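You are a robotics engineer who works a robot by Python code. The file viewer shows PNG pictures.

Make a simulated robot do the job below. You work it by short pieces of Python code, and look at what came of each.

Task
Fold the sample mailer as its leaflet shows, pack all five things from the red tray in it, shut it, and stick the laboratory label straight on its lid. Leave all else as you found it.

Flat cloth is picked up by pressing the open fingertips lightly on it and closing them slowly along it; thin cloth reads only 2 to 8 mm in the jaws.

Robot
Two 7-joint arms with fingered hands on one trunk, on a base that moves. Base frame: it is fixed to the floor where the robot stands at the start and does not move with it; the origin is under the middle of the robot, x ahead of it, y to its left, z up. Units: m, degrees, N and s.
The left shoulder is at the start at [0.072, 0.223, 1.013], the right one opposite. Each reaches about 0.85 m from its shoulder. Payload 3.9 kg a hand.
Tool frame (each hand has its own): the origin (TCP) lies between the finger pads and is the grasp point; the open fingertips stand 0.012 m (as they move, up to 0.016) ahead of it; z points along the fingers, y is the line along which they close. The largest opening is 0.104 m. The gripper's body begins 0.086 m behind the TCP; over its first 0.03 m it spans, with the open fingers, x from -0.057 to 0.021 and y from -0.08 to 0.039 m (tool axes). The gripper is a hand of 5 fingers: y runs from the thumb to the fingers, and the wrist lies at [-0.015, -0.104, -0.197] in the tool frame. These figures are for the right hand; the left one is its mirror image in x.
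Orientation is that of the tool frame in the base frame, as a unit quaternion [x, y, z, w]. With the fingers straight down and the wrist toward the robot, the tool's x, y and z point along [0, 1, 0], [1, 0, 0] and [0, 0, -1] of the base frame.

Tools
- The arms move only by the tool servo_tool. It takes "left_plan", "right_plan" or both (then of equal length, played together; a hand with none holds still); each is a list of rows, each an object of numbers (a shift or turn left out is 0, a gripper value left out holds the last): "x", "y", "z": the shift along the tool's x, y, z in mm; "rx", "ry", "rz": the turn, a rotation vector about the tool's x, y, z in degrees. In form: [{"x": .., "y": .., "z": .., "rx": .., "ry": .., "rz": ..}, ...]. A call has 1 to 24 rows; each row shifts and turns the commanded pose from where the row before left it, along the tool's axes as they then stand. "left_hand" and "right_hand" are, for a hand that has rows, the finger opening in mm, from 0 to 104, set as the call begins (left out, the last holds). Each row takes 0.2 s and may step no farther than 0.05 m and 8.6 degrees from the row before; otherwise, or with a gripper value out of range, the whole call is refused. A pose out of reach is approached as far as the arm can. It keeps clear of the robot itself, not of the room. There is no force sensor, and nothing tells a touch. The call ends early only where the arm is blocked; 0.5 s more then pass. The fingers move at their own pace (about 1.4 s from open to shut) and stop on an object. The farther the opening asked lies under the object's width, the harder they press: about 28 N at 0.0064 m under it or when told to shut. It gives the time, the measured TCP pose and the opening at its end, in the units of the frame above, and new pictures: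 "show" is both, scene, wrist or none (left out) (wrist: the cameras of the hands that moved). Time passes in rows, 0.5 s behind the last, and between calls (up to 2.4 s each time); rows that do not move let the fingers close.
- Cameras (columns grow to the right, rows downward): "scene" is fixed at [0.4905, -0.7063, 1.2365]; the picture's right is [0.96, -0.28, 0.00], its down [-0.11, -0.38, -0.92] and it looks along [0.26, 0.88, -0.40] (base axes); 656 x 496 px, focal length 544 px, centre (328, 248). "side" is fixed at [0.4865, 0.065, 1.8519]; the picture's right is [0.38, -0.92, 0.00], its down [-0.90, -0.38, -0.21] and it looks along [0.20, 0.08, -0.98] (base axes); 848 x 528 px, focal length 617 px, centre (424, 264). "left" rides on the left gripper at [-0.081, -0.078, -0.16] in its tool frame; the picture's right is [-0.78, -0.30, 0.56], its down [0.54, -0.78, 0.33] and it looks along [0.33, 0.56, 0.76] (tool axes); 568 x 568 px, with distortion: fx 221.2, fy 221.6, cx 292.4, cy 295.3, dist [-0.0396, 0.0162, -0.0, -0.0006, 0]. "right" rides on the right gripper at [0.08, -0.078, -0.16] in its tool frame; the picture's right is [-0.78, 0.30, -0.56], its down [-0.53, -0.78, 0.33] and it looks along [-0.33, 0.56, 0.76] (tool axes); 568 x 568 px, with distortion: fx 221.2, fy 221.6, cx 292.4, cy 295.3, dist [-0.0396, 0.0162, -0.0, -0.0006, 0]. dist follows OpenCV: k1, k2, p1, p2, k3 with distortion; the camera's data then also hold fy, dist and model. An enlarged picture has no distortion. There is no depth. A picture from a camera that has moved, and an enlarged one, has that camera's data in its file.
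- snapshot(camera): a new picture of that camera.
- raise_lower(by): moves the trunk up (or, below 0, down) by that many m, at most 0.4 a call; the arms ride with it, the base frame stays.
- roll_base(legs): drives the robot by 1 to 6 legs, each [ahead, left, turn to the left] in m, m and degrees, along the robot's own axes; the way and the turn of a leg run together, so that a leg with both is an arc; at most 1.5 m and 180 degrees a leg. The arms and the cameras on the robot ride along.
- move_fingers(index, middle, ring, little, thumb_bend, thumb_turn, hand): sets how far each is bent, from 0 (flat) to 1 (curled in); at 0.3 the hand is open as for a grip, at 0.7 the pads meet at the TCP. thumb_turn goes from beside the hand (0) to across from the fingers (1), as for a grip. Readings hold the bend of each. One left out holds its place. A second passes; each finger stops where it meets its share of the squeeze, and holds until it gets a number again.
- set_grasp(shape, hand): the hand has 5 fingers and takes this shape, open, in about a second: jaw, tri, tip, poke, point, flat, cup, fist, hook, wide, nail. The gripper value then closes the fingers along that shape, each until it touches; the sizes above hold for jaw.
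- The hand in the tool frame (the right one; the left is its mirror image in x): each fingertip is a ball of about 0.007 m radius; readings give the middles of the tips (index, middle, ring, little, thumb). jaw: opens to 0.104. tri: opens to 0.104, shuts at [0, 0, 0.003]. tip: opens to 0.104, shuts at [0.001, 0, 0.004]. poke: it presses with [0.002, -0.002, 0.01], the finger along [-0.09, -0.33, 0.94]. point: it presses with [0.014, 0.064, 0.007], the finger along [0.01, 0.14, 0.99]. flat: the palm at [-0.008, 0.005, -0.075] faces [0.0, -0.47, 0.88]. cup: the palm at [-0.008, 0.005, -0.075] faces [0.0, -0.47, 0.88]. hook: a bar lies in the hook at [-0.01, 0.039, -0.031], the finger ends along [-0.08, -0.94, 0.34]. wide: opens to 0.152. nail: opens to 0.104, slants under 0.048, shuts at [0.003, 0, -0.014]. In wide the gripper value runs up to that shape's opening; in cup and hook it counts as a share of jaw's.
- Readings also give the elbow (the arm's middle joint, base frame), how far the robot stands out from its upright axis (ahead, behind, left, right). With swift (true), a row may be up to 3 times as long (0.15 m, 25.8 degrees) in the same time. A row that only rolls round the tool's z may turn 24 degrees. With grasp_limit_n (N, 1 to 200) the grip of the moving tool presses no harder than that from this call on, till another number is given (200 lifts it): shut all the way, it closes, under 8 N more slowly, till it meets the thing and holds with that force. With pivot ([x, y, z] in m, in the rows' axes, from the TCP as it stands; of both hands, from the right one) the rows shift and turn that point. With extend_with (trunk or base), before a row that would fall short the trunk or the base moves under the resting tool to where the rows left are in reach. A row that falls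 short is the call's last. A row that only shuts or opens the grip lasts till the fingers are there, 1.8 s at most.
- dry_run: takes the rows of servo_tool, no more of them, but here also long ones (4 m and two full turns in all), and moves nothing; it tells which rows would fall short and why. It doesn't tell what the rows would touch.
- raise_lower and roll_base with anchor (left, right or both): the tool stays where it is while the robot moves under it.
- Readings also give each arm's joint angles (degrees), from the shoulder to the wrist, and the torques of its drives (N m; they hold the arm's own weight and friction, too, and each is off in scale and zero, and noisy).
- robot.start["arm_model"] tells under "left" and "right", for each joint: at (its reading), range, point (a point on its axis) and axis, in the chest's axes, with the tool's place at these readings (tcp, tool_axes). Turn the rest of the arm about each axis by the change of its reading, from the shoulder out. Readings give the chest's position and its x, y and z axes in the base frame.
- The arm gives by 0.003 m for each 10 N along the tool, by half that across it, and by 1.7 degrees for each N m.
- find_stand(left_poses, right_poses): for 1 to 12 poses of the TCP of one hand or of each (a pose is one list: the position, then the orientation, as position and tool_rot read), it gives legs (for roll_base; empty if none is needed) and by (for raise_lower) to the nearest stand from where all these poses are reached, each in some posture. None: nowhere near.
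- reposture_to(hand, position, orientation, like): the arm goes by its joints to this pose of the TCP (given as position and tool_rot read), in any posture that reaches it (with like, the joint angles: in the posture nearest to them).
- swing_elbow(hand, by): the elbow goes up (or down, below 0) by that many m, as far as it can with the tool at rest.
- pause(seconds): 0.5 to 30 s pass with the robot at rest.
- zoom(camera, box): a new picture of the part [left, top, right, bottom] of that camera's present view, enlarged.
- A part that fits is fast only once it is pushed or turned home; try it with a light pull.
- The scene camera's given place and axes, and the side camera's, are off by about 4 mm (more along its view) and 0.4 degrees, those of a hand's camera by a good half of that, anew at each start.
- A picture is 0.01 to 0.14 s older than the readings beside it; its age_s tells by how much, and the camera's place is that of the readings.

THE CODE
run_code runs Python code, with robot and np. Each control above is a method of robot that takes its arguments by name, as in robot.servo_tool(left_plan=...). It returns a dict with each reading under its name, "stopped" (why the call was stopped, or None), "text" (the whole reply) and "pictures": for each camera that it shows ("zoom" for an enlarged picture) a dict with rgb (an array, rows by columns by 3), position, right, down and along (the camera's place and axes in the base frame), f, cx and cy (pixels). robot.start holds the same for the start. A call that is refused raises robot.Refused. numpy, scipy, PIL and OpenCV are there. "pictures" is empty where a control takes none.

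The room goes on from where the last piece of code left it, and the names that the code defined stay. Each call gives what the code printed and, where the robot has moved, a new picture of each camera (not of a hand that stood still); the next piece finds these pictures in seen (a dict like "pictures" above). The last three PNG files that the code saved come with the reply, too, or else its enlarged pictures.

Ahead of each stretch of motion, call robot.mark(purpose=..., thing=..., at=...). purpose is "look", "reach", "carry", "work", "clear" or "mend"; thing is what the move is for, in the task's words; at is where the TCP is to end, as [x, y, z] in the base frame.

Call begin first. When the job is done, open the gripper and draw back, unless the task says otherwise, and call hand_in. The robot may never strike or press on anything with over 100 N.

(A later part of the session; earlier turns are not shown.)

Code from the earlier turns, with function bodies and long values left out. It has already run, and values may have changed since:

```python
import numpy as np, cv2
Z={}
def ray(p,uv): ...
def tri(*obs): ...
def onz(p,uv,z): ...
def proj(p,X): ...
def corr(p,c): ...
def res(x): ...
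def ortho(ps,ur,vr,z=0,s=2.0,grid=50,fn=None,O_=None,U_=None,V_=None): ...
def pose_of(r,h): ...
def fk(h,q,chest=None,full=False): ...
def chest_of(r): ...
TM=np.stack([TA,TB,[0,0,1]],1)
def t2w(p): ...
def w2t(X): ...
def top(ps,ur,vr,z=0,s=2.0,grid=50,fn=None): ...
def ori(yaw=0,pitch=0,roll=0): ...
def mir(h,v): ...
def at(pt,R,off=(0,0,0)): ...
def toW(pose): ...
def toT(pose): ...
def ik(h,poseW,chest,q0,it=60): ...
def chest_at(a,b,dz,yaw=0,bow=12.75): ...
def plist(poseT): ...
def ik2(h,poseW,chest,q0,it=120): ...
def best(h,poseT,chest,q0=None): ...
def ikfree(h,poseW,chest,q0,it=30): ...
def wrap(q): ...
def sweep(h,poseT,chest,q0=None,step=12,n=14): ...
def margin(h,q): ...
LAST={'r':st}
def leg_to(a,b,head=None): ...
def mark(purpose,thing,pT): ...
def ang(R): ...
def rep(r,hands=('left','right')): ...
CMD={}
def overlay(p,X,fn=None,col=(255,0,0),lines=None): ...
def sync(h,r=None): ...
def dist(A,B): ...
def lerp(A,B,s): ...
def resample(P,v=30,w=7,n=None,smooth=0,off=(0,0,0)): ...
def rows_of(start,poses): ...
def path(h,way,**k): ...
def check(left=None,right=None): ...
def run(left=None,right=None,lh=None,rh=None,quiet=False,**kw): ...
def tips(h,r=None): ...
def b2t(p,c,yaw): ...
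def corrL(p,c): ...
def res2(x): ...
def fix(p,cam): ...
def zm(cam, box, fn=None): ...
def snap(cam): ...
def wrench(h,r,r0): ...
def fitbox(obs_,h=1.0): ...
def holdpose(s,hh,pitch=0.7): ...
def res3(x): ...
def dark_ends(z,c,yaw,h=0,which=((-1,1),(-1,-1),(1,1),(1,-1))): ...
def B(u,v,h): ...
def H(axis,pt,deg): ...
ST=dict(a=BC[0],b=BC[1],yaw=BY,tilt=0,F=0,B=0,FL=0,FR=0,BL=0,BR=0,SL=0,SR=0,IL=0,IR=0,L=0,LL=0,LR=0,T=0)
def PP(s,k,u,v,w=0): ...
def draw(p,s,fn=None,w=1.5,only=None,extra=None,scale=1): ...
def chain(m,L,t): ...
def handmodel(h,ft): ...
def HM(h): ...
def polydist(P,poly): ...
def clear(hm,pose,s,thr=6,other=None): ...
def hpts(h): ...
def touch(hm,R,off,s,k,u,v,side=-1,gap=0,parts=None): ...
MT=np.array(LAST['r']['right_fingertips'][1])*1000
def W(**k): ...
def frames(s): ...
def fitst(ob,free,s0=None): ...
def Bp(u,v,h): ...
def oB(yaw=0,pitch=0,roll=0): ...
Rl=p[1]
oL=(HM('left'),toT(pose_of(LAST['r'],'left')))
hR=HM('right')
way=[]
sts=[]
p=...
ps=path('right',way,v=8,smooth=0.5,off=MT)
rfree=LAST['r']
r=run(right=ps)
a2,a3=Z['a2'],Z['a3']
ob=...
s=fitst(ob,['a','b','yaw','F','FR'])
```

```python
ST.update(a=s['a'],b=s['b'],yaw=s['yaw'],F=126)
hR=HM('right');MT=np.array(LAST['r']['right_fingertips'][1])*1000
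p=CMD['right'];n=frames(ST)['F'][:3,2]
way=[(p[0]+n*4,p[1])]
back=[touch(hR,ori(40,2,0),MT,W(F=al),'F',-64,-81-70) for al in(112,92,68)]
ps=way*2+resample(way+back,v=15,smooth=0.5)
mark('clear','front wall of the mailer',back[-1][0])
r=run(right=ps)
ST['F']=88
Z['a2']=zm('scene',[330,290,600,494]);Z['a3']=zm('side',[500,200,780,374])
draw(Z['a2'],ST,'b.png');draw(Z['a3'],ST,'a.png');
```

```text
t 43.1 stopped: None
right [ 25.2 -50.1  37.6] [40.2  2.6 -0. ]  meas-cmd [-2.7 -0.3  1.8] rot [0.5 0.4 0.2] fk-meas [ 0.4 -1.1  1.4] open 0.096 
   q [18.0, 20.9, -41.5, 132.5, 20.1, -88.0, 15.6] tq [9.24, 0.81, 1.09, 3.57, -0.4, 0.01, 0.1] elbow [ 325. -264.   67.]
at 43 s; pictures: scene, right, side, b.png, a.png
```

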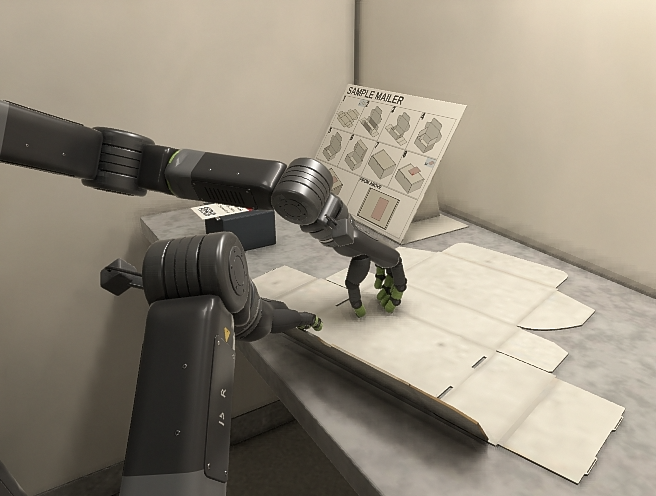

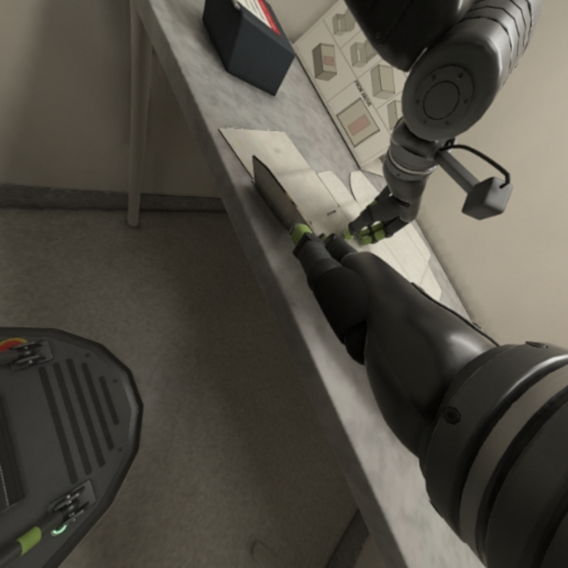

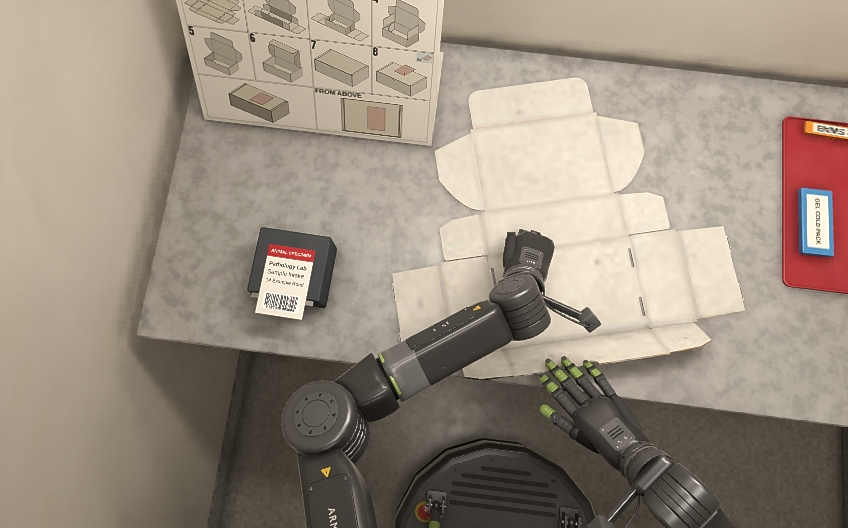

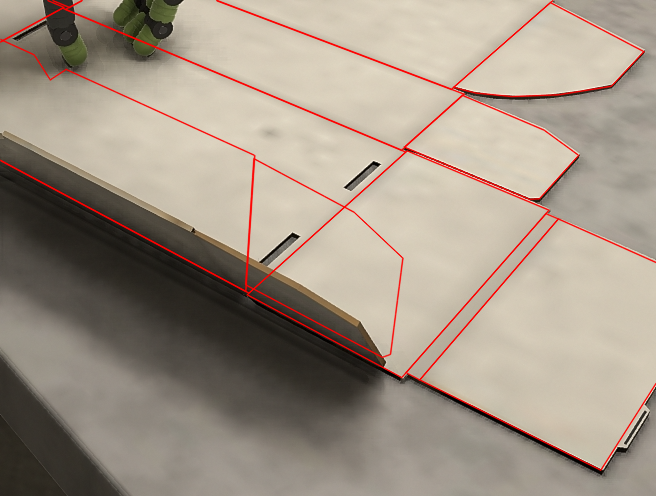

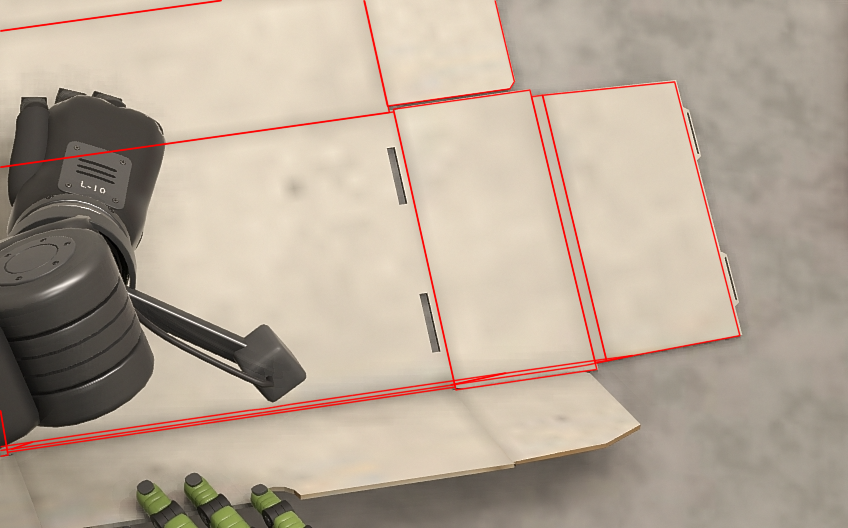

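```python
a2,a3=Z['a2'],Z['a3'];print(r['right_fingertips'],r['right_bend'])
ob=[(a3,(391,148),'base',(121.5,59.7)),(a3,(436,351),'base',(121.5,-59.7)),(a2,(376,162),'base',(121.5,59.7)),(a3,(740,336),'IR',(294.3,-75.4)),(a3,(675,81),'IR',(294.3,75.4)),(a2,(601,469),'IR',(294.3,-75.4)),
(a2,(194,227),'F',(125.3,-162)),(a3,(514,465),'F',(125.3,-162)),(a3,(301,494),'F',(11,-162)),(a2,(360,321),'FR',(201.6,-144)),(a3,(640,425),'FR',(201.6,-144))]
s=fitst(ob,['a','b','yaw','F','FR'])
print(clear(HM('right'),toT(pose_of(r,'right')),s,thr=20))
f=frames(s)['F'];print(np.round((tips('right')-f[:3,3])@f[:3,:3],1))
zm('scene',[230,270,370,376],'a.png');
```

```text
[[0.0118, 0.0924, -0.0213], [-0.0115, 0.1063, -0.0191], [-0.0327, 0.0965, -0.0216], [-0.055, 0.0753, -0.0362], [0.0402, 0.0563, -0.0462]] [0.04, 0.0, 0.0, 0.01, 0.7, 0.0]
{'a': -1.0, 'b': 167.6, 'yaw': 15.4, 'F': 53.0, 'FR': 0.2} res mm [0.3 0.2 1.  0.4 0.5 0.6 0.9 0.9 0.5 0.5 1. ]
['F:midT -2']
[[ -81.4 -167.5   -7.5]
 [ -66.2 -152.8    9.6]
 [ -42.8 -154.5   10.7]
 [ -13.4 -171.6   10.6]
 [ -91.6 -213.5  -30. ]]
at 43 s; pictures: a.png
```

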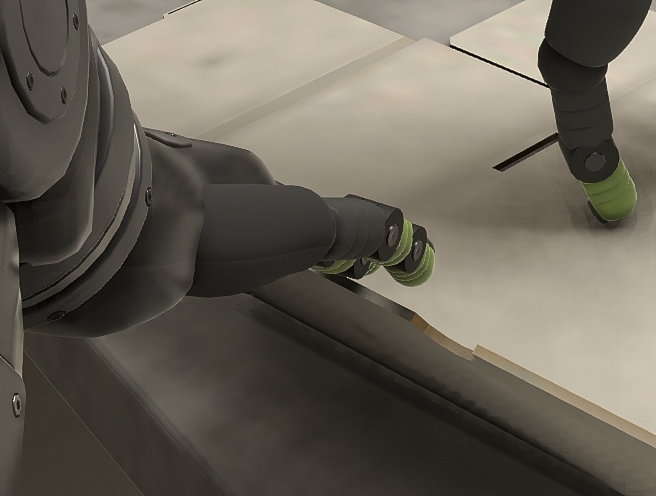

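```python
ST.update(a=s['a'],b=s['b'],yaw=s['yaw'])
p=CMD['right'];ev=Bp(0,1,0)-Bp(0,0,0);up=np.array([0,0,1.])
way=[(p[0]+ev*8+up*14,p[1]),(p[0]+ev*12+up*30,p[1]),(p[0]+ev*8+up*42,p[1])]
ps=path('right',way,v=9,smooth=0.5);check(right=ps)
mark('mend','front wall of the mailer',way[-1][0])
r=run(right=ps)
ST['F']=88
Z['a2']=zm('scene',[330,290,600,494]);Z['a3']=zm('side',[500,200,780,374])
draw(Z['a2'],ST,'b.png');draw(Z['a3'],ST,'a.png');
```

```text
right every row is in reach
right 
t 45.5 stopped: None
right [ 26.1 -42.2  79.2] [39.8  2.1  0.2]  meas-cmd [ 0.3 -0.   1.4] rot [-0.   0.2 -0.2] fk-meas [-0.2 -2.1  0.2] open 0.0001 
   q [24.3, 17.9, -39.2, 134.0, 24.4, -96.8, 17.2] tq [11.39, -0.28, 1.39, 4.31, -0.12, 0.85, -0.1] elbow [ 308. -232.   73.]
at 46 s; pictures: scene, right, side, b.png, a.png
```

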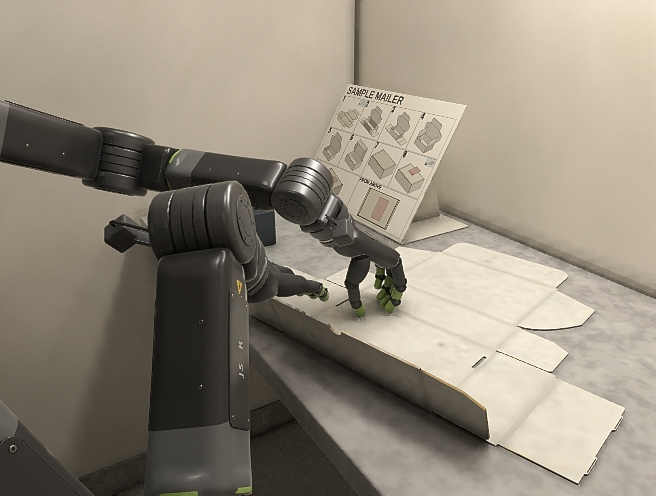

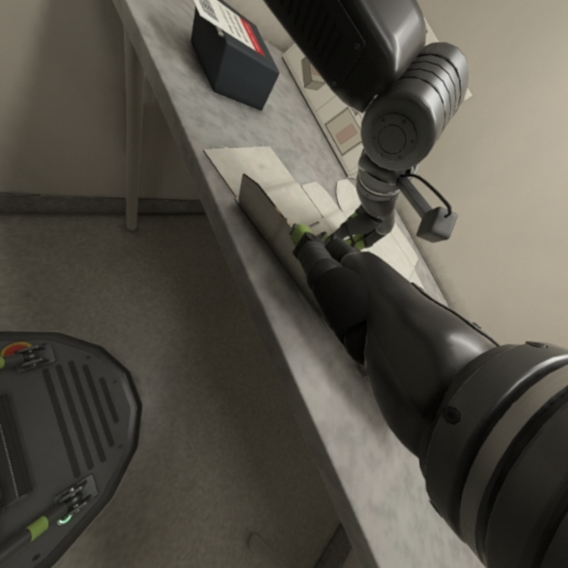

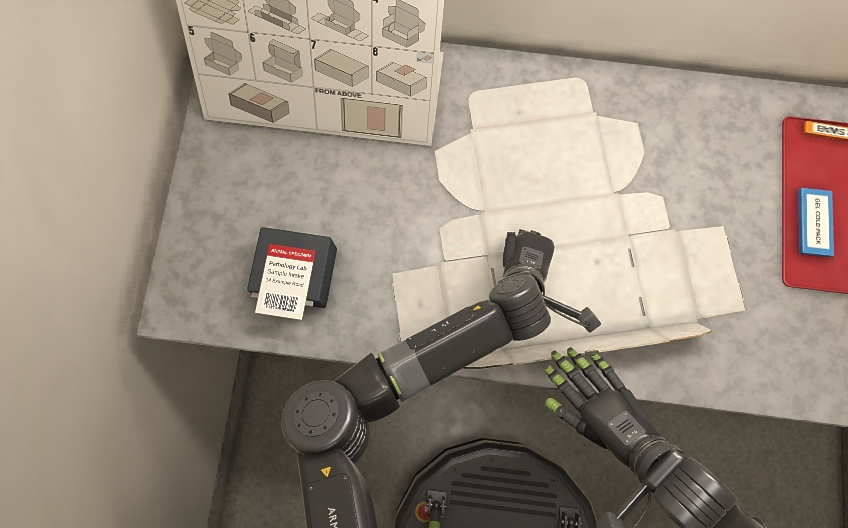

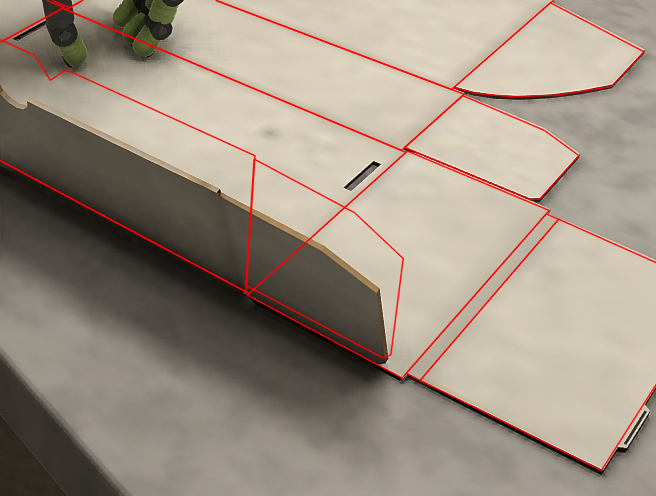

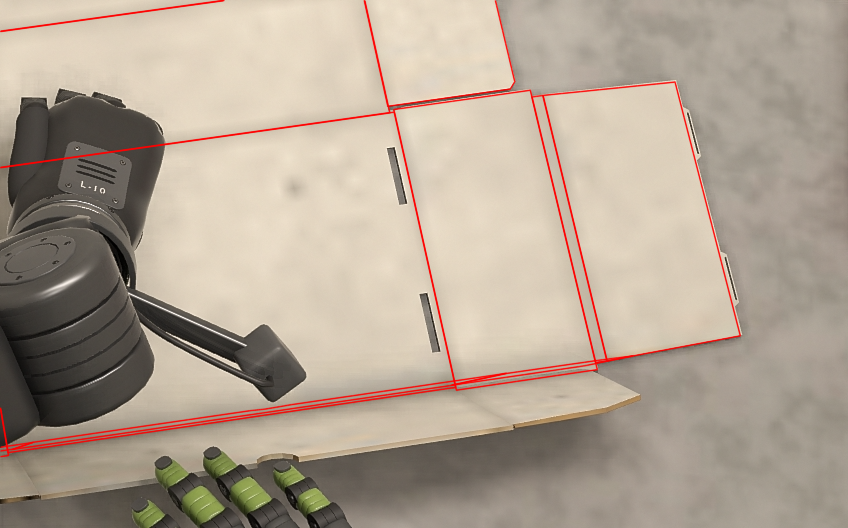

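```python
a2,a3=Z['a2'],Z['a3']
ob=[(a2,(221,189),'F',(125.3,-162)),(a3,(513,426),'F',(125.3,-162)),(a3,(297,457),'F',(11,-162)),(a2,(380,289),'FR',(201.6,-144)),(a3,(640,395),'FR',(201.6,-144))]
s=fitst(ob,['F','FR']);ST['F']=s['F']
hR=HM('right');MT=np.array(LAST['r']['right_fingertips'][1])*1000;print(LAST['r']['right_fingertips'])
p=CMD['right'];t0=p[0]+p[1]@MT;print(t0)
way=[at(Bp(-58,-128,92),ori(42,4),MT),at(Bp(-62,-133,66),ori(42,4),MT)];sts=[ST,ST]
for al,rho in[(70,61),(85,60),(100,60),(112,60),(122,60),(133,60)]:
    s_=W(F=al);way.append(touch(hR,ori(40,2,0),MT,s_,'F',-66,-81-rho));sts.append(s_)
q=np.array(LAST['r']['right_joint angles']);ch=chest_of(LAST['r'])
for p,s_ in zip(way,sts): print(round(s_['F']),np.round(p[0]+p[1]@MT),clear(hR,p,s_,other=oL,thr=12),best('right',p,ch,q)[0])
ps=path('right',way,v=[18,14,10,10,10,8,8,7],smooth=0.5,off=MT);check(right=ps)
for p in ps[:7]: print(np.round(p[0]+p[1]@MT),clear(hR,p,ST))
```

```text
{'F': 68.5, 'FR': 0.2} res mm [0.6 0.6 0.9 0.7 0.9]
[[0.0123, 0.0964, -0.0242], [-0.0118, 0.106, -0.0198], [-0.0325, 0.098, -0.0246], [-0.055, 0.0753, -0.0362], [0.0402, 0.0563, -0.0462]]
[-32.84205308  46.05041767 101.27521739]
68 [-23.  29.  92.] [] 7
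68 [-26.  23.  66.] [] 8
70 [-35.  42.  52.] ['F:ringT -0'] 13
85 [-39.  57.  57.] ['F:ringT -0'] 16
100 [-44.  74.  59.] ['F:ringT -0'] 19
112 [-47.  86.  57.] ['F:midT -0'] 22
122 [-50.  96.  54.] ['F:midT -0'] 24
133 [-52. 105.  48.] ['F:midT -0'] 26
right every row is in reach
right 
[-25.  33.  94.] []
[-24.  27.  82.] []
[-25.  24.  69.] []
[-28.  29.  62.] []
[-32.  36.  56.] ['F:ringT 2']
[-35.  44.  53.] ['F:ringT -4']
[-38.  53.  56.] ['F:midT -8']
at 46 s; pictures: scene, side
```

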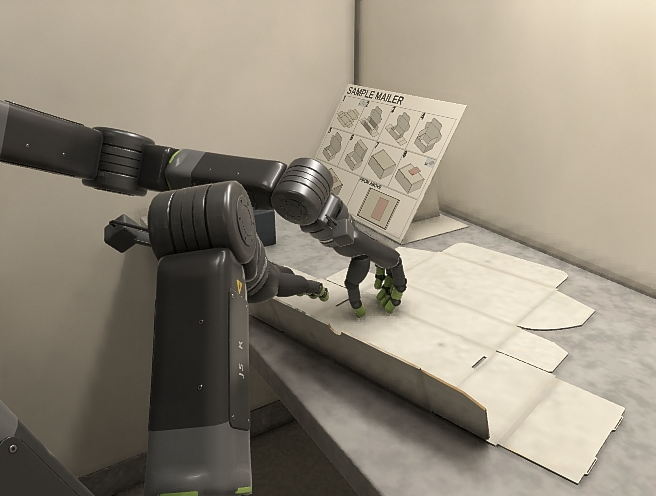

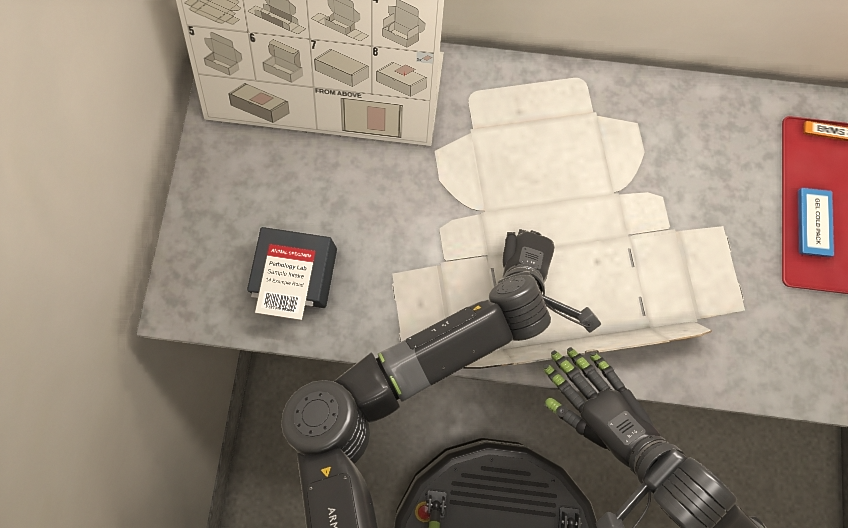

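```python
mark('mend','front wall of the mailer',way[-1][0])
rfree=LAST['r'];wayF=way
r=run(right=ps);rep(r,['left']);print(wrench('right',r,rfree),np.round(tips('right'),1))
Z['a2']=zm('scene',[330,290,600,494]);Z['a3']=zm('side',[500,200,780,374])
draw(Z['a2'],W(F=131),'b.png');draw(Z['a3'],W(F=131),'a.png');
```

```text
t 48.8 stopped: None
right [ 5.1 16.5 23.9] [40.2  2.4 -0.1]  meas-cmd [-1.2 -0.8 -0.8] rot [0.4 0.2 0.2] fk-meas [-0.2 -2.6  3.2] open 0.0001 
   q [25.1, 15.9, -40.7, 118.0, 22.7, -83.2, 11.3] tq [12.66, -0.37, 1.99, 3.89, -0.67, 1.39, -0.07] elbow [ 298. -225.   73.]
t 48.8 stopped: None
left [-72.8 197.3  12.3] [-11.7   0.8  -0. ]  meas-cmd [-0.1 -0.5  7.5] rot [ 0.1 -0.  -0.2] fk-meas [ 0.3 -1.9  1.2] open 0.0291 
   q [64.6, 24.7, -75.5, 82.8, 36.5, -62.3, 50.7] tq [12.9, 0.73, 3.7, 1.39, 0.01, -0.06, -0.04] elbow [-346.  -94.  222.]
[-1.3  4.1 -0.6] [[-65.9  81.3  52.1]
 [-55.5 101.7  48. ]
 [-32.8 111.4  52. ]
 [ -0.5 108.2  63.3]
 [-60.7  31.9  72.4]]
at 49 s; pictures: scene, right, left, side, b.png, a.png
```

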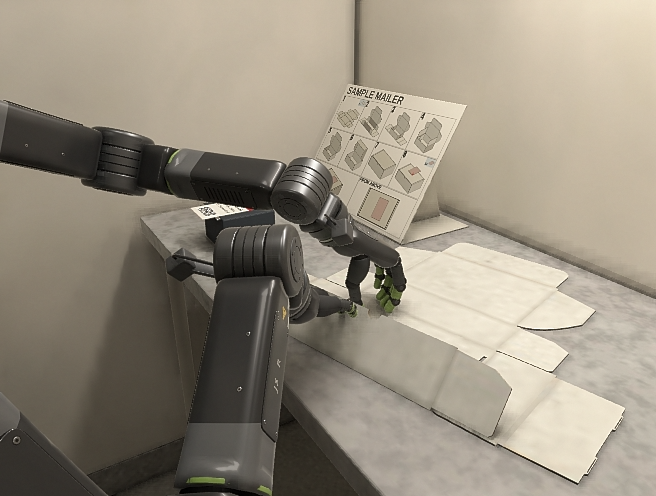

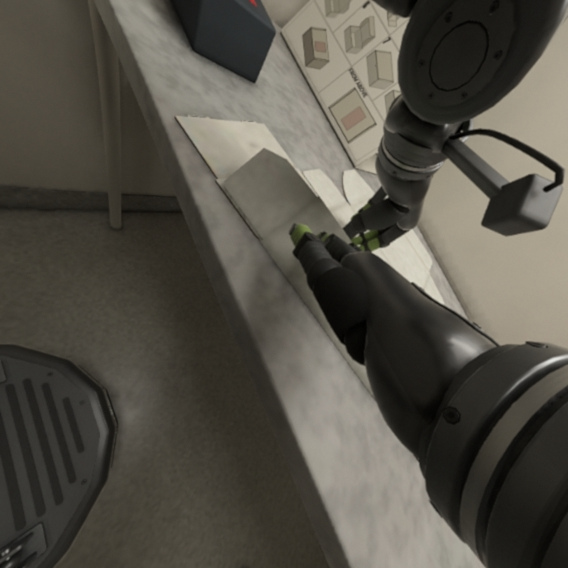

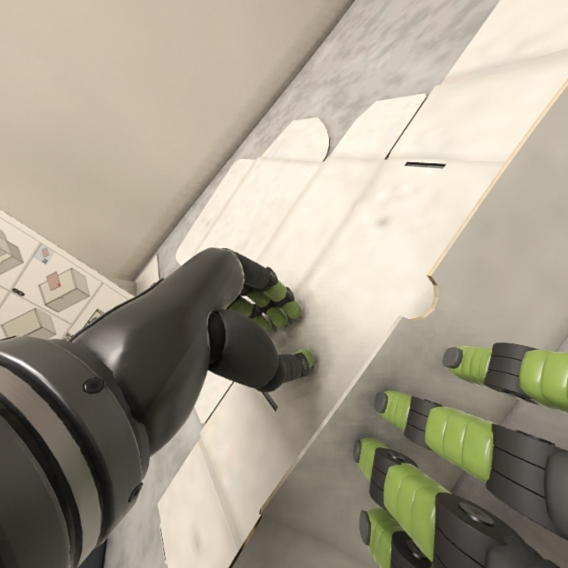

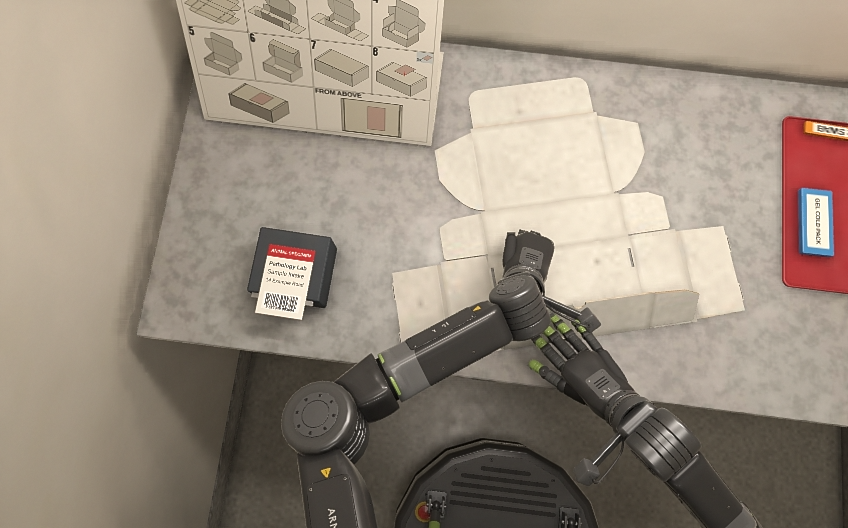

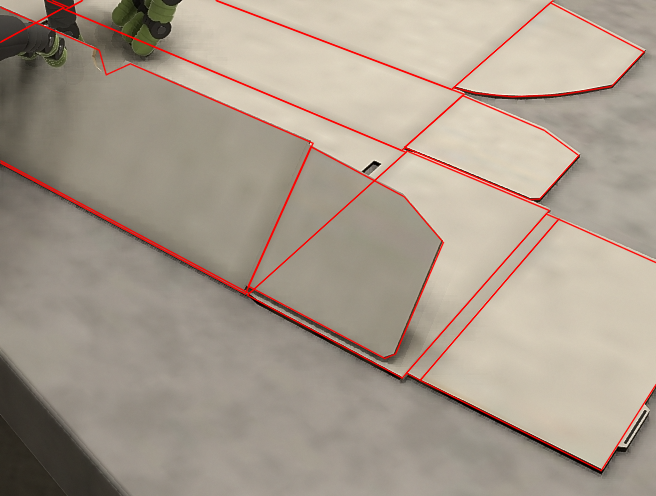

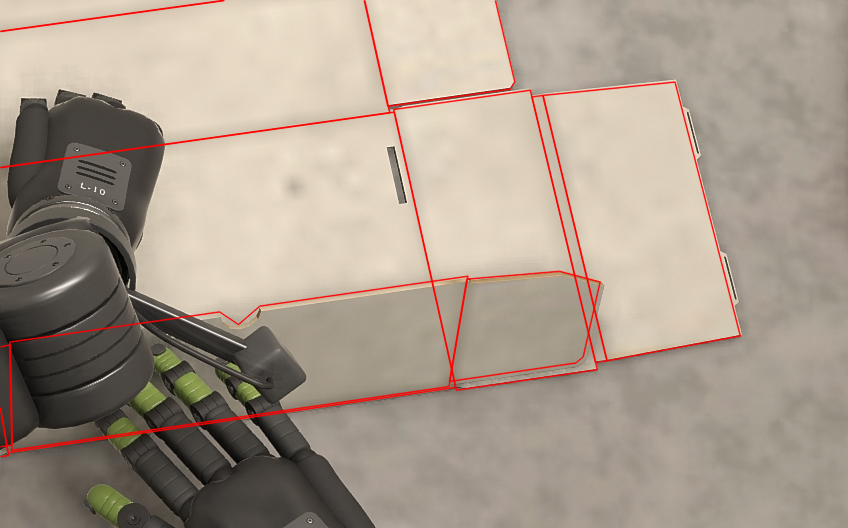

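```python
back=[wayF[-3],wayF[-4],wayF[-5],touch(hR,ori(40,2,0),MT,W(F=66),'F',-60,-81-62)]
mark('clear','front wall of the mailer',back[-1][0])
r=run(right=path('right',back,v=14,smooth=0.5))
Z['a2']=zm('scene',[330,290,600,494]);Z['a3']=zm('side',[500,200,780,374])
draw(Z['a2'],W(F=85),'b.png');draw(Z['a3'],W(F=85),'a.png');
```

```text
t 50.4 stopped: None
right [ 28.8 -48.4  27. ] [39.8  2.2 -0.2]  meas-cmd [-1.8  0.4 -0.1] rot [ 0.3  0.  -0.2] fk-meas [ 1.4 -3.   2.3] open 0.0001 
   q [16.9, 21.5, -41.3, 131.5, 19.7, -86.5, 15.0] tq [10.0, -0.59, 1.1, 4.78, -0.03, 0.82, -0.08] elbow [ 328. -271.   66.]
at 50 s; pictures: scene, right, side, b.png, a.png
```

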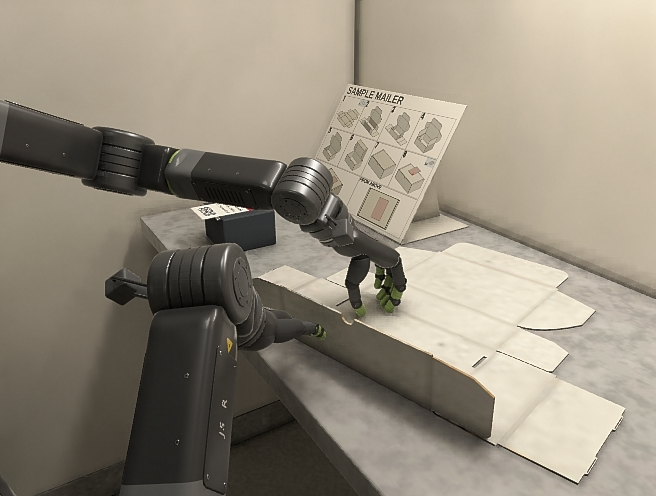

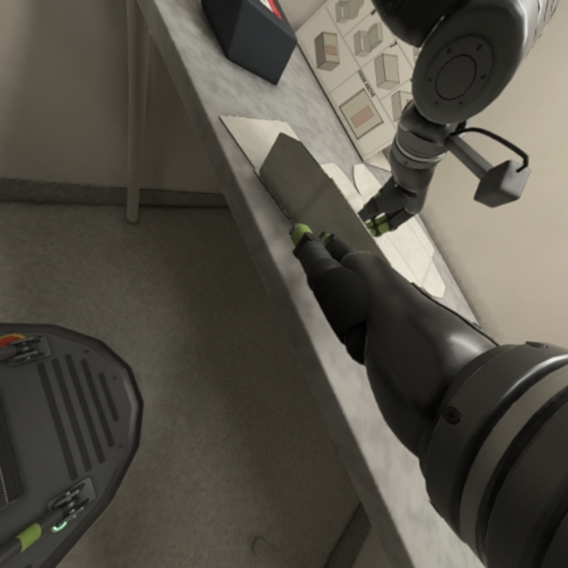

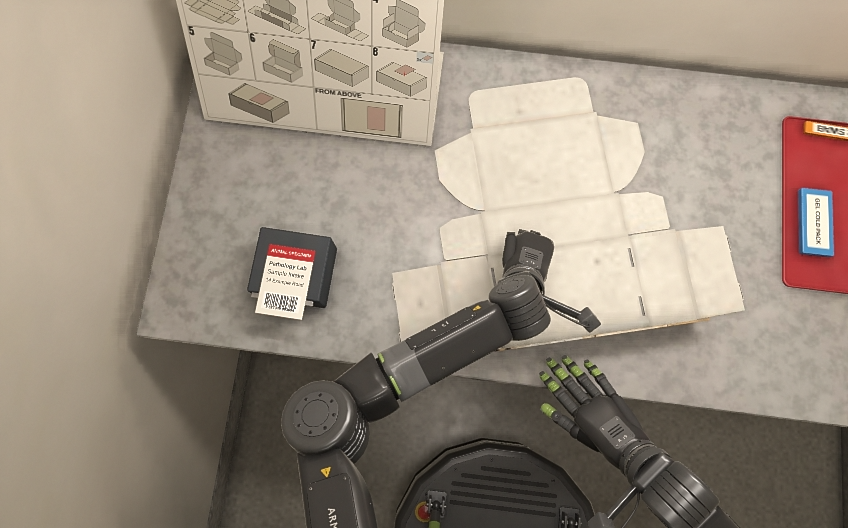

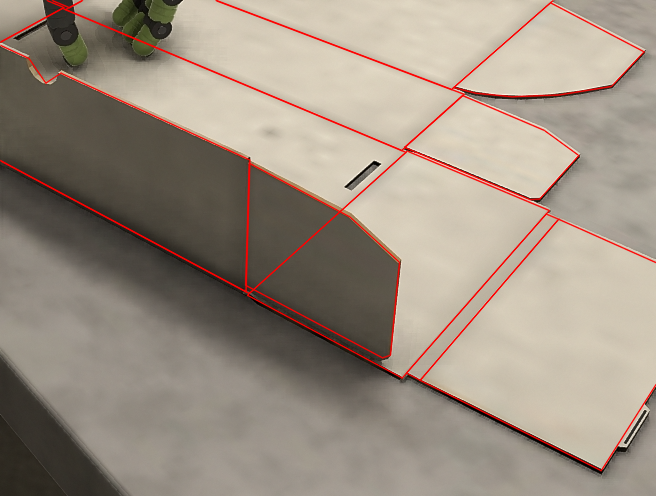

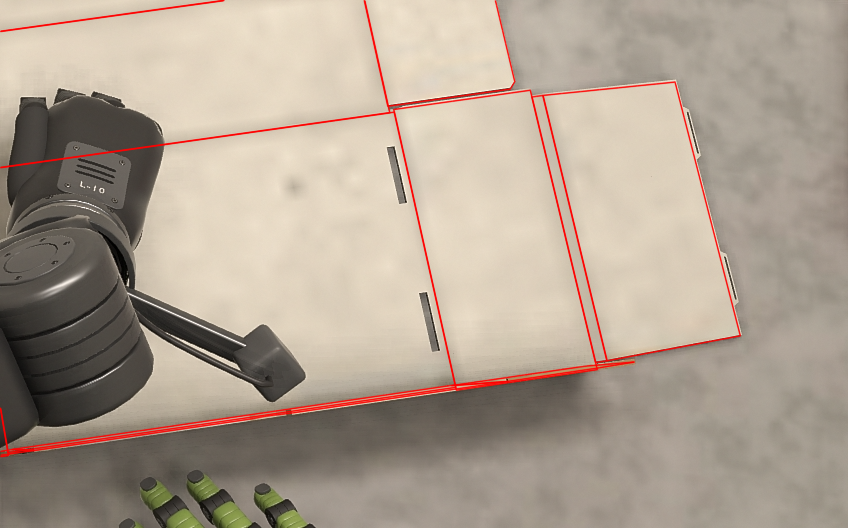

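```python
ST['F']=85
hR=HM('right');hL=HM('left')
hL45=handmodel('left',[(-6,29,4),(11,29.5,4),(27,29.5,0),(43,32,-13),(0,-30,3)])
pin=(PP(ST,'F',50,-81-52),oB(0,5))
pL=CMD['left'];pR_=CMD['right']
wl=[(pL[0]+[0,0,22],pL[1]),(Bp(-35,15,85),oB(-18,2)),(Bp(15,-50,118),oB(-6,4)),(pin[0]+[0,-3,48],pin[1]),pin]
wr=[at((35,10,75),ori(48,6),MT),at((150,40,125),ori(58,10),MT),at((250,150,110),ori(65,14),MT),at((265,200,85),ori(68,16),MT)]
pl_=path('left',wl,v=[12,22,22,20,14],smooth=0.7);pr_=path('right',wr,v=[35,45,40,25],smooth=0.8,off=MT)
print(len(pl_),len(pr_));check(pl_,pr_)
for i in range(max(len(pl_),len(pr_))):
    a=pl_[min(i,len(pl_)-1)];b=pr_[min(i,len(pr_)-1)]
    print(i,np.round(a[0]),clear(hL45,a,ST,thr=12,other=(hR,b)),clear(hR,b,ST,thr=12))
```

```text
16 12
left every row is in reach
left 
right every row is in reach
right 
0 [-73. 198.  16.] ['base:idxT 6', 'B:midT 6', 'table:idxT 9'] []
1 [-70. 196.  29.] [] []
2 [-62. 190.  45.] [] []
3 [-52. 183.  62.] [] []
4 [-42. 175.  79.] [] []
5 [-28. 165.  90.] [] []
6 [-13. 153.  98.] [] []
7 [  3. 141. 106.] [] []
8 [ 18. 130. 113.] [] []
9 [ 34. 119. 114.] [] []
10 [ 49. 109. 108.] [] []
11 [ 63. 100. 101.] [] []
12 [69. 96. 90.] [] []
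13 [70. 97. 77.] [] []
14 [70. 98. 64.] [] []
15 [70. 98. 50.] [] []
at 50 s; pictures: scene, side
```

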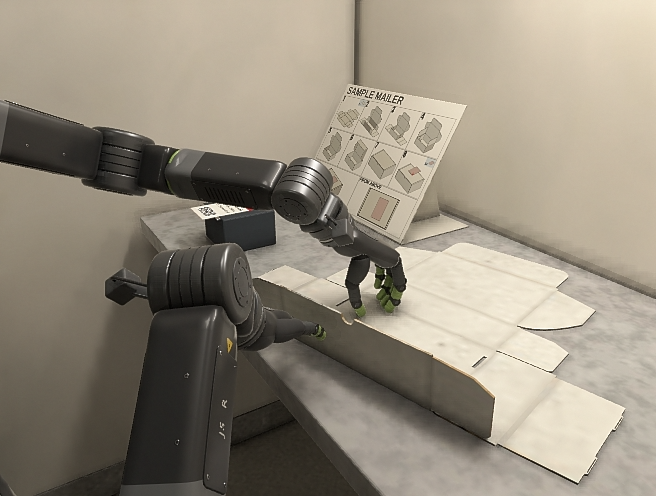

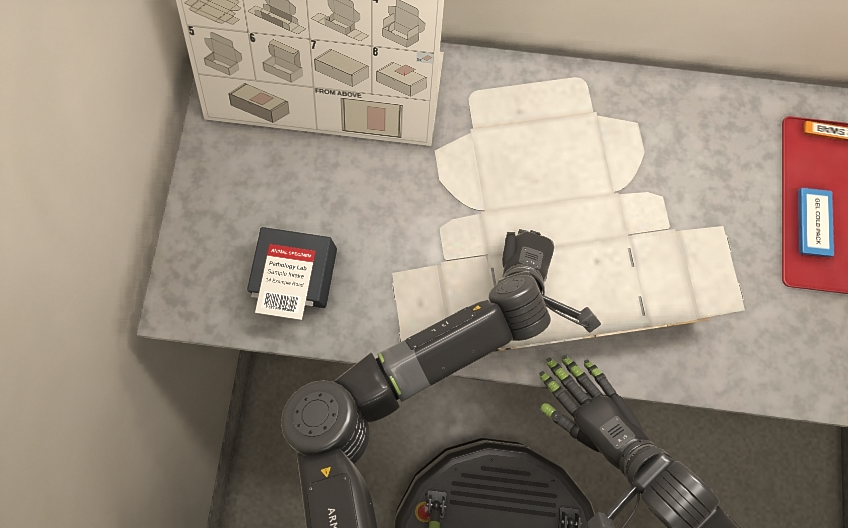

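```python
mark('reach','front wall of the mailer',pin[0])
r=run(left=pl_,right=pr_)
if not r['stopped']:
    r=run(left=[CMD['left']],lh=0);print(r['left_fingertips'])
    draw(zm('side',[400,180,848,460]),ST,'a.png')
```

```text
t 54.9 stopped: None
left [68.6 97.6 50.2] [15.   5.   0.2]  meas-cmd [-1.3 -0.8 -0.1] rot [-0.   0.2 -0.4] fk-meas [ 1.3 -1.9  3.3] open 0.032 
   q [65.3, 1.2, -81.7, 89.7, 20.1, -101.4, 92.7] tq [15.79, -2.82, 6.32, 2.64, -0.8, -0.08, 0.03] elbow [-215.  -71.  213.]
right [349.2 151.9  36. ] [67.7 16.   0.1]  meas-cmd [-0.8 -1.  -0.7] rot [-0.1  0.1 -0.3] fk-meas [ 0.4 -1.   3.4] open 0.0001 
   q [42.4, 42.9, -18.4, 59.2, 96.1, -82.3, -77.5] tq [16.41, 7.18, 2.51, 3.77, 1.06, 0.21, -0.17] elbow [ 441. -192.  187.]
t 57.0 stopped: None
left [68.7 97.9 49.7] [14.9  4.9  0.2]  meas-cmd [-1.2 -0.4 -0.6] rot [-0.1  0.1 -0.5] fk-meas [ 0.5 -1.3  3.2] open 0.0 
   q [65.3, 1.3, -81.7, 89.6, 20.1, -101.2, 92.5] tq [16.1, -2.48, 6.3, 2.37, -0.85, -0.2, 0.12] elbow [-213.  -72.  215.]
[[-0.0041, 0.0048, 0.0028], [0.0098, 0.004, 0.0037], [0.0277, 0.0041, 0.0006], [0.0417, 0.003, -0.0122], [-0.0002, -0.008, 0.0024]]
at 57 s; pictures: scene, right, left, side, a.png
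```

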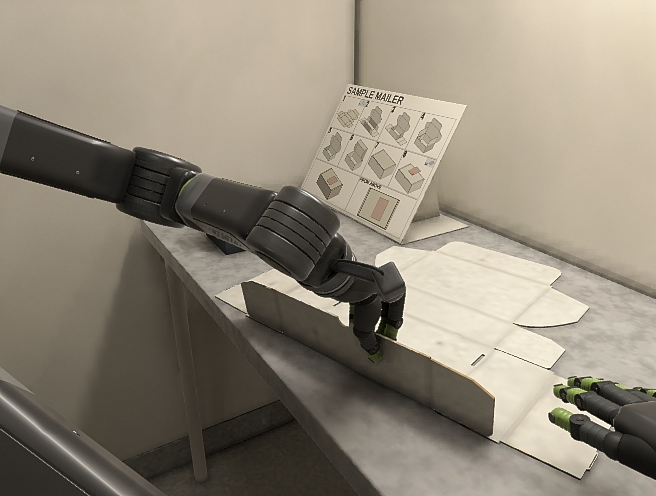

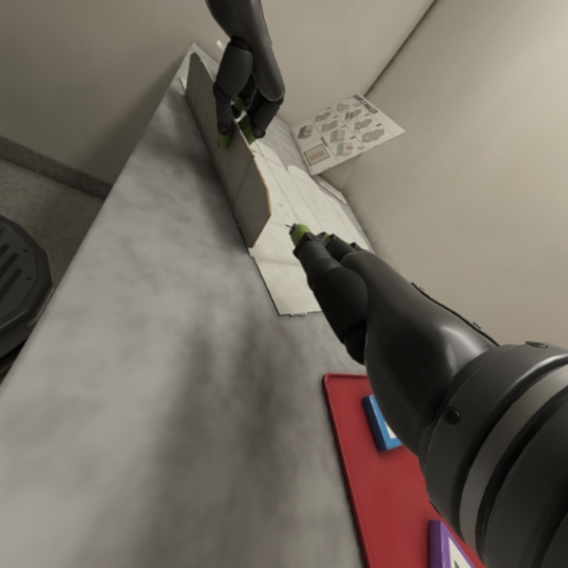

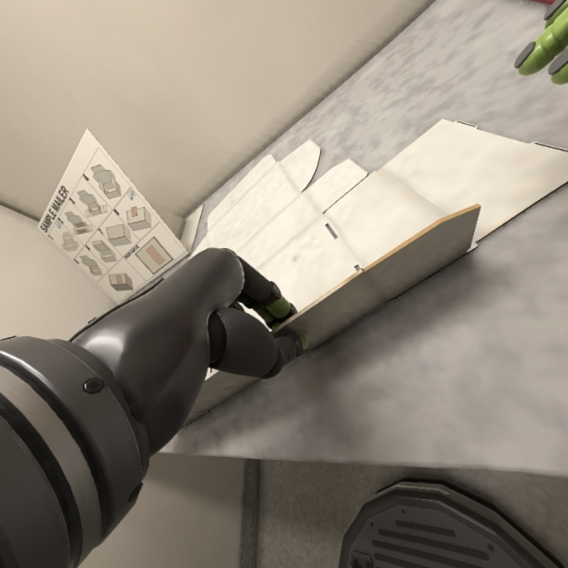

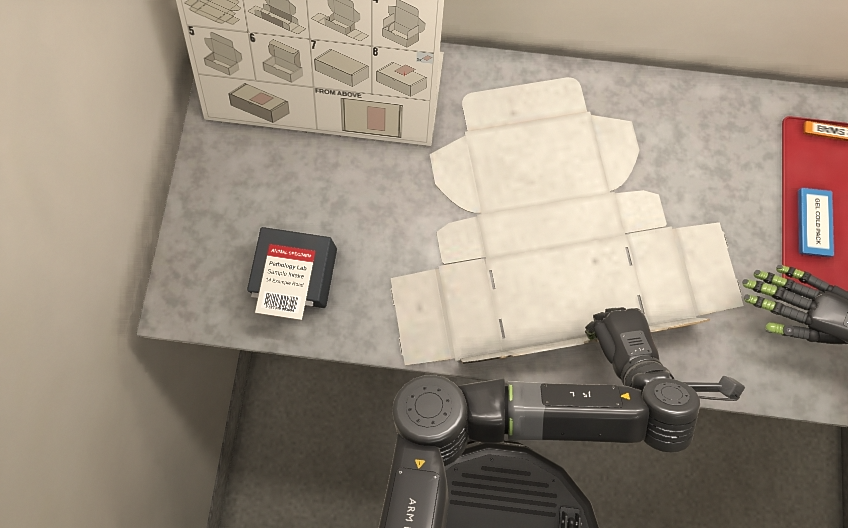

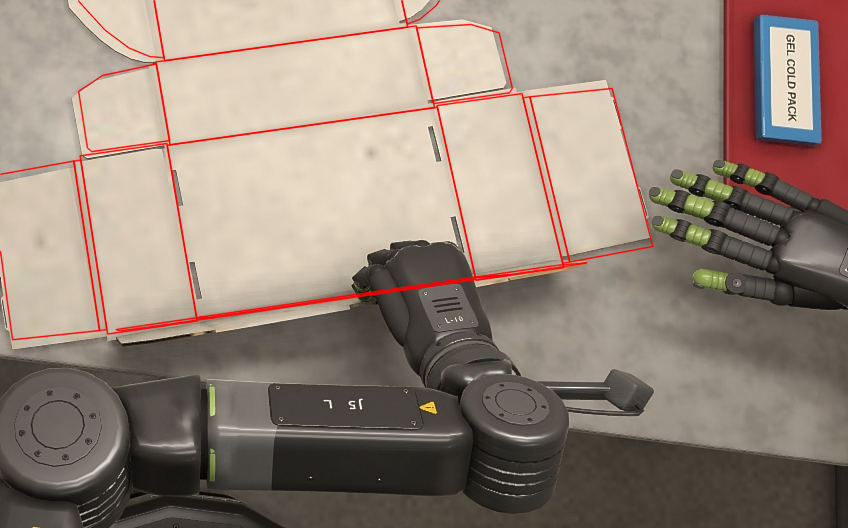

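```python
def slots(z,s=None,h=0,which=((-1,1),(-1,-1),(1,1),(1,-1)),show=None):
    "slot middles by template match in the rectified picture -> observations"
    s=s or ST;f=frames(s)['base'];out=[];ims=[];sc=4
    T_=np.ones((44*sc,14*sc),np.float32);T_[int(5.5*sc):int(38.5*sc),int(4.75*sc):int(9.25*sc)]=0
    for su,sv in which:
        g=(f@np.array([121.5*su,43*sv,0.7,1]))[:3]
        im=ortho([z],(-22,22),(-40,40),z=0,s=sc,grid=0,O_=t2w(g),U_=TM@f[:3,0],V_=TM@f[:3,1]).mean(2).astype(np.float32)
        m=cv2.matchTemplate(im,T_,cv2.TM_CCOEFF_NORMED);_,sc_,_,(x,y)=cv2.minMaxLoc(m)
        if sc_<0.6: continue
        du=x/sc+7-22;dv=40-(y/sc+22)
        X=t2w((f@np.array([121.5*su+du,43*sv+dv,0.7,1]))[:3]);out.append((z,proj(z,X)[0]-.5,'base',(121.5*su,43*sv,0.7)))
    return out
z=zm('side',[440,190,720,364]);ob=slots(z);print(len(ob));ST=fitst(ob,['a','b','yaw'])
def carry(pose,s0,s1,dh=0):
    M=frames(s1)['base']@np.linalg.inv(frames(s0)['base']);return M[:3,:3]@pose[0]+M[:3,3]+[0,0,dh],M[:3,:3]@pose[1]
def mixs(s0,s1,t): return {k:s0.get(k,0)*(1-t)+s1.get(k,0)*t for k in set(s0)|set(s1)}
S1=W(a=0,b=58,yaw=0);g0=CMD['left']
way=[carry(g0,ST,mixs(ST,S1,t),dh) for t,dh in[(0.03,3),(0.25,3),(0.5,3),(0.75,3),(0.95,2),(1,0.5)]]
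ps=path('left',way,v=[4,12,14,14,12,5]);print(len(ps));check(left=ps)
mark('carry','sample mailer',way[-1][0])
r=run(left=ps)
z=zm('side',[440,250,720,424]);ob=slots(z,S1);print(len(ob));ST=fitst(ob,['a','b','yaw'],S1) if len(ob)>1 else S1
draw(zm('side',[370,130,848,428]),ST,'a.png');draw(snap('scene'),ST,'b.png');
```

```text
3
{'a': -3.3, 'b': 167.6, 'yaw': 17.0} res mm [0.4 0.4 0.6]
12
left every row is in reach
left 
t 59.8 stopped: None
left [ 49.  -30.6  50.7] [-1.8  5.3  0.3]  meas-cmd [-0.7 -1.  -0.1] rot [ 0.3  0.2 -0.1] fk-meas [-0.8 -1.9  1.1] open 0.0 
   q [61.7, 9.8, -89.7, 119.4, 17.7, -107.6, 94.0] tq [12.74, -2.11, 6.11, 3.29, -0.73, -0.16, 0.08] elbow [-262.  -86.  195.]
0
at 60 s; pictures: scene, left, side, a.png, b.png
```

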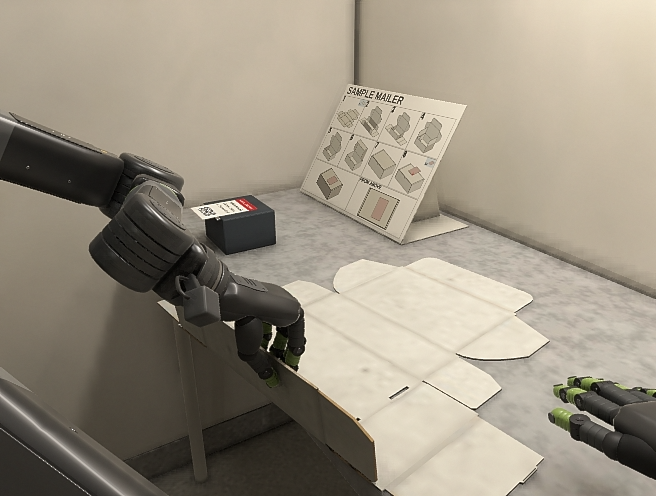

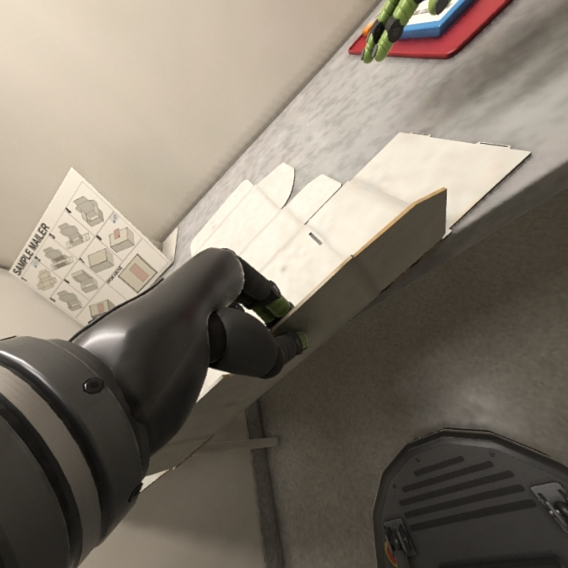

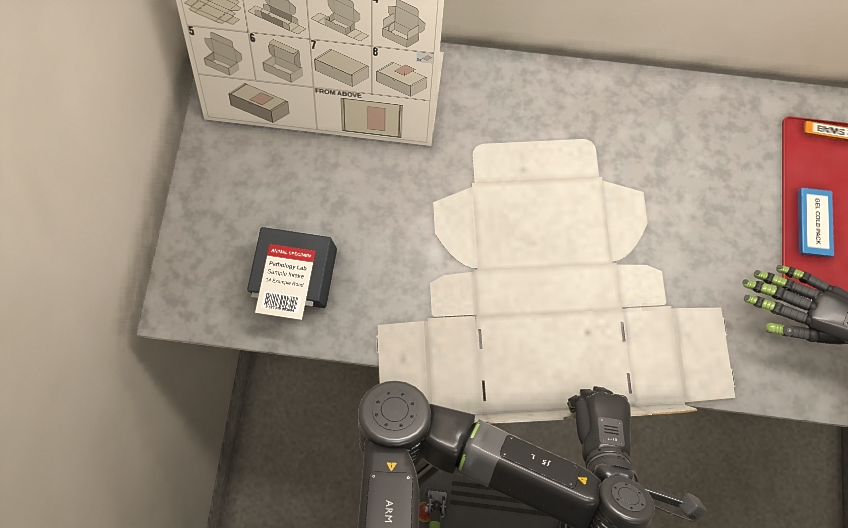

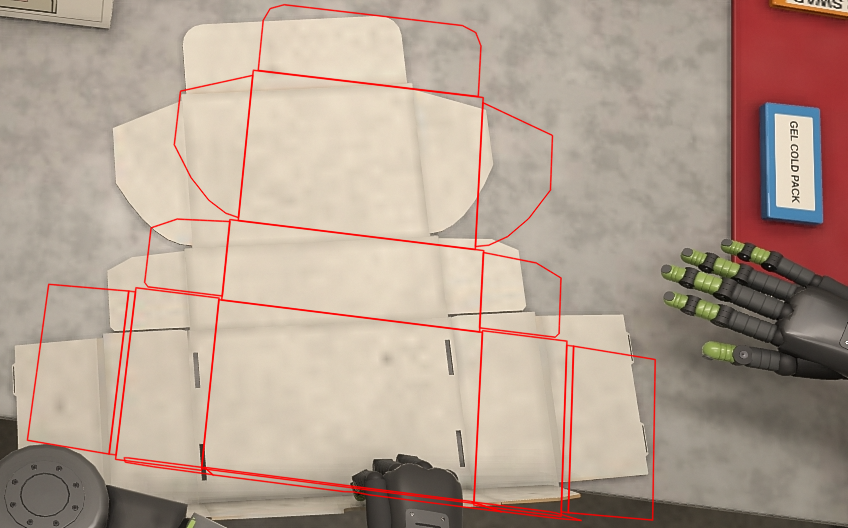

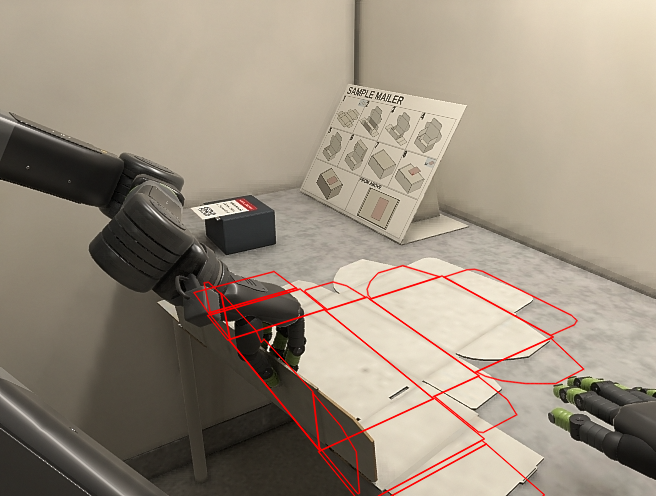

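```python
z=zm('side',[440,250,720,424]);s=W(a=-17,b=47,yaw=10);ob=slots(z,s);print(len(ob));ST=fitst(ob,['a','b','yaw'],s)
print(np.round([PP(ST,'base',u,v) for u in(-128,128) for v in(-81,81)],1),LAST['r']['left_fingertips'])
draw(zm('side',[370,130,848,428]),ST,'a.png');draw(zm('scene',[230,240,570,496]),ST,'b.png');
```

```text
4
{'a': -14.4, 'b': 47.2, 'yaw': 10.1} res mm [0.7 0.7 0.6 0.8]
[[-126.3  -54.9   -1.5]
 [-154.6  104.6   -1.5]
 [ 125.8  -10.2   -1.5]
 [  97.5  149.3   -1.5]] [[-0.0045, 0.0063, 0.003], [0.0091, 0.0033, 0.0023], [0.0274, 0.0013, -0.0012], [0.0424, 0.0017, -0.0121], [-0.0004, -0.0073, 0.0017]]
at 60 s; pictures: a.png, b.png
```

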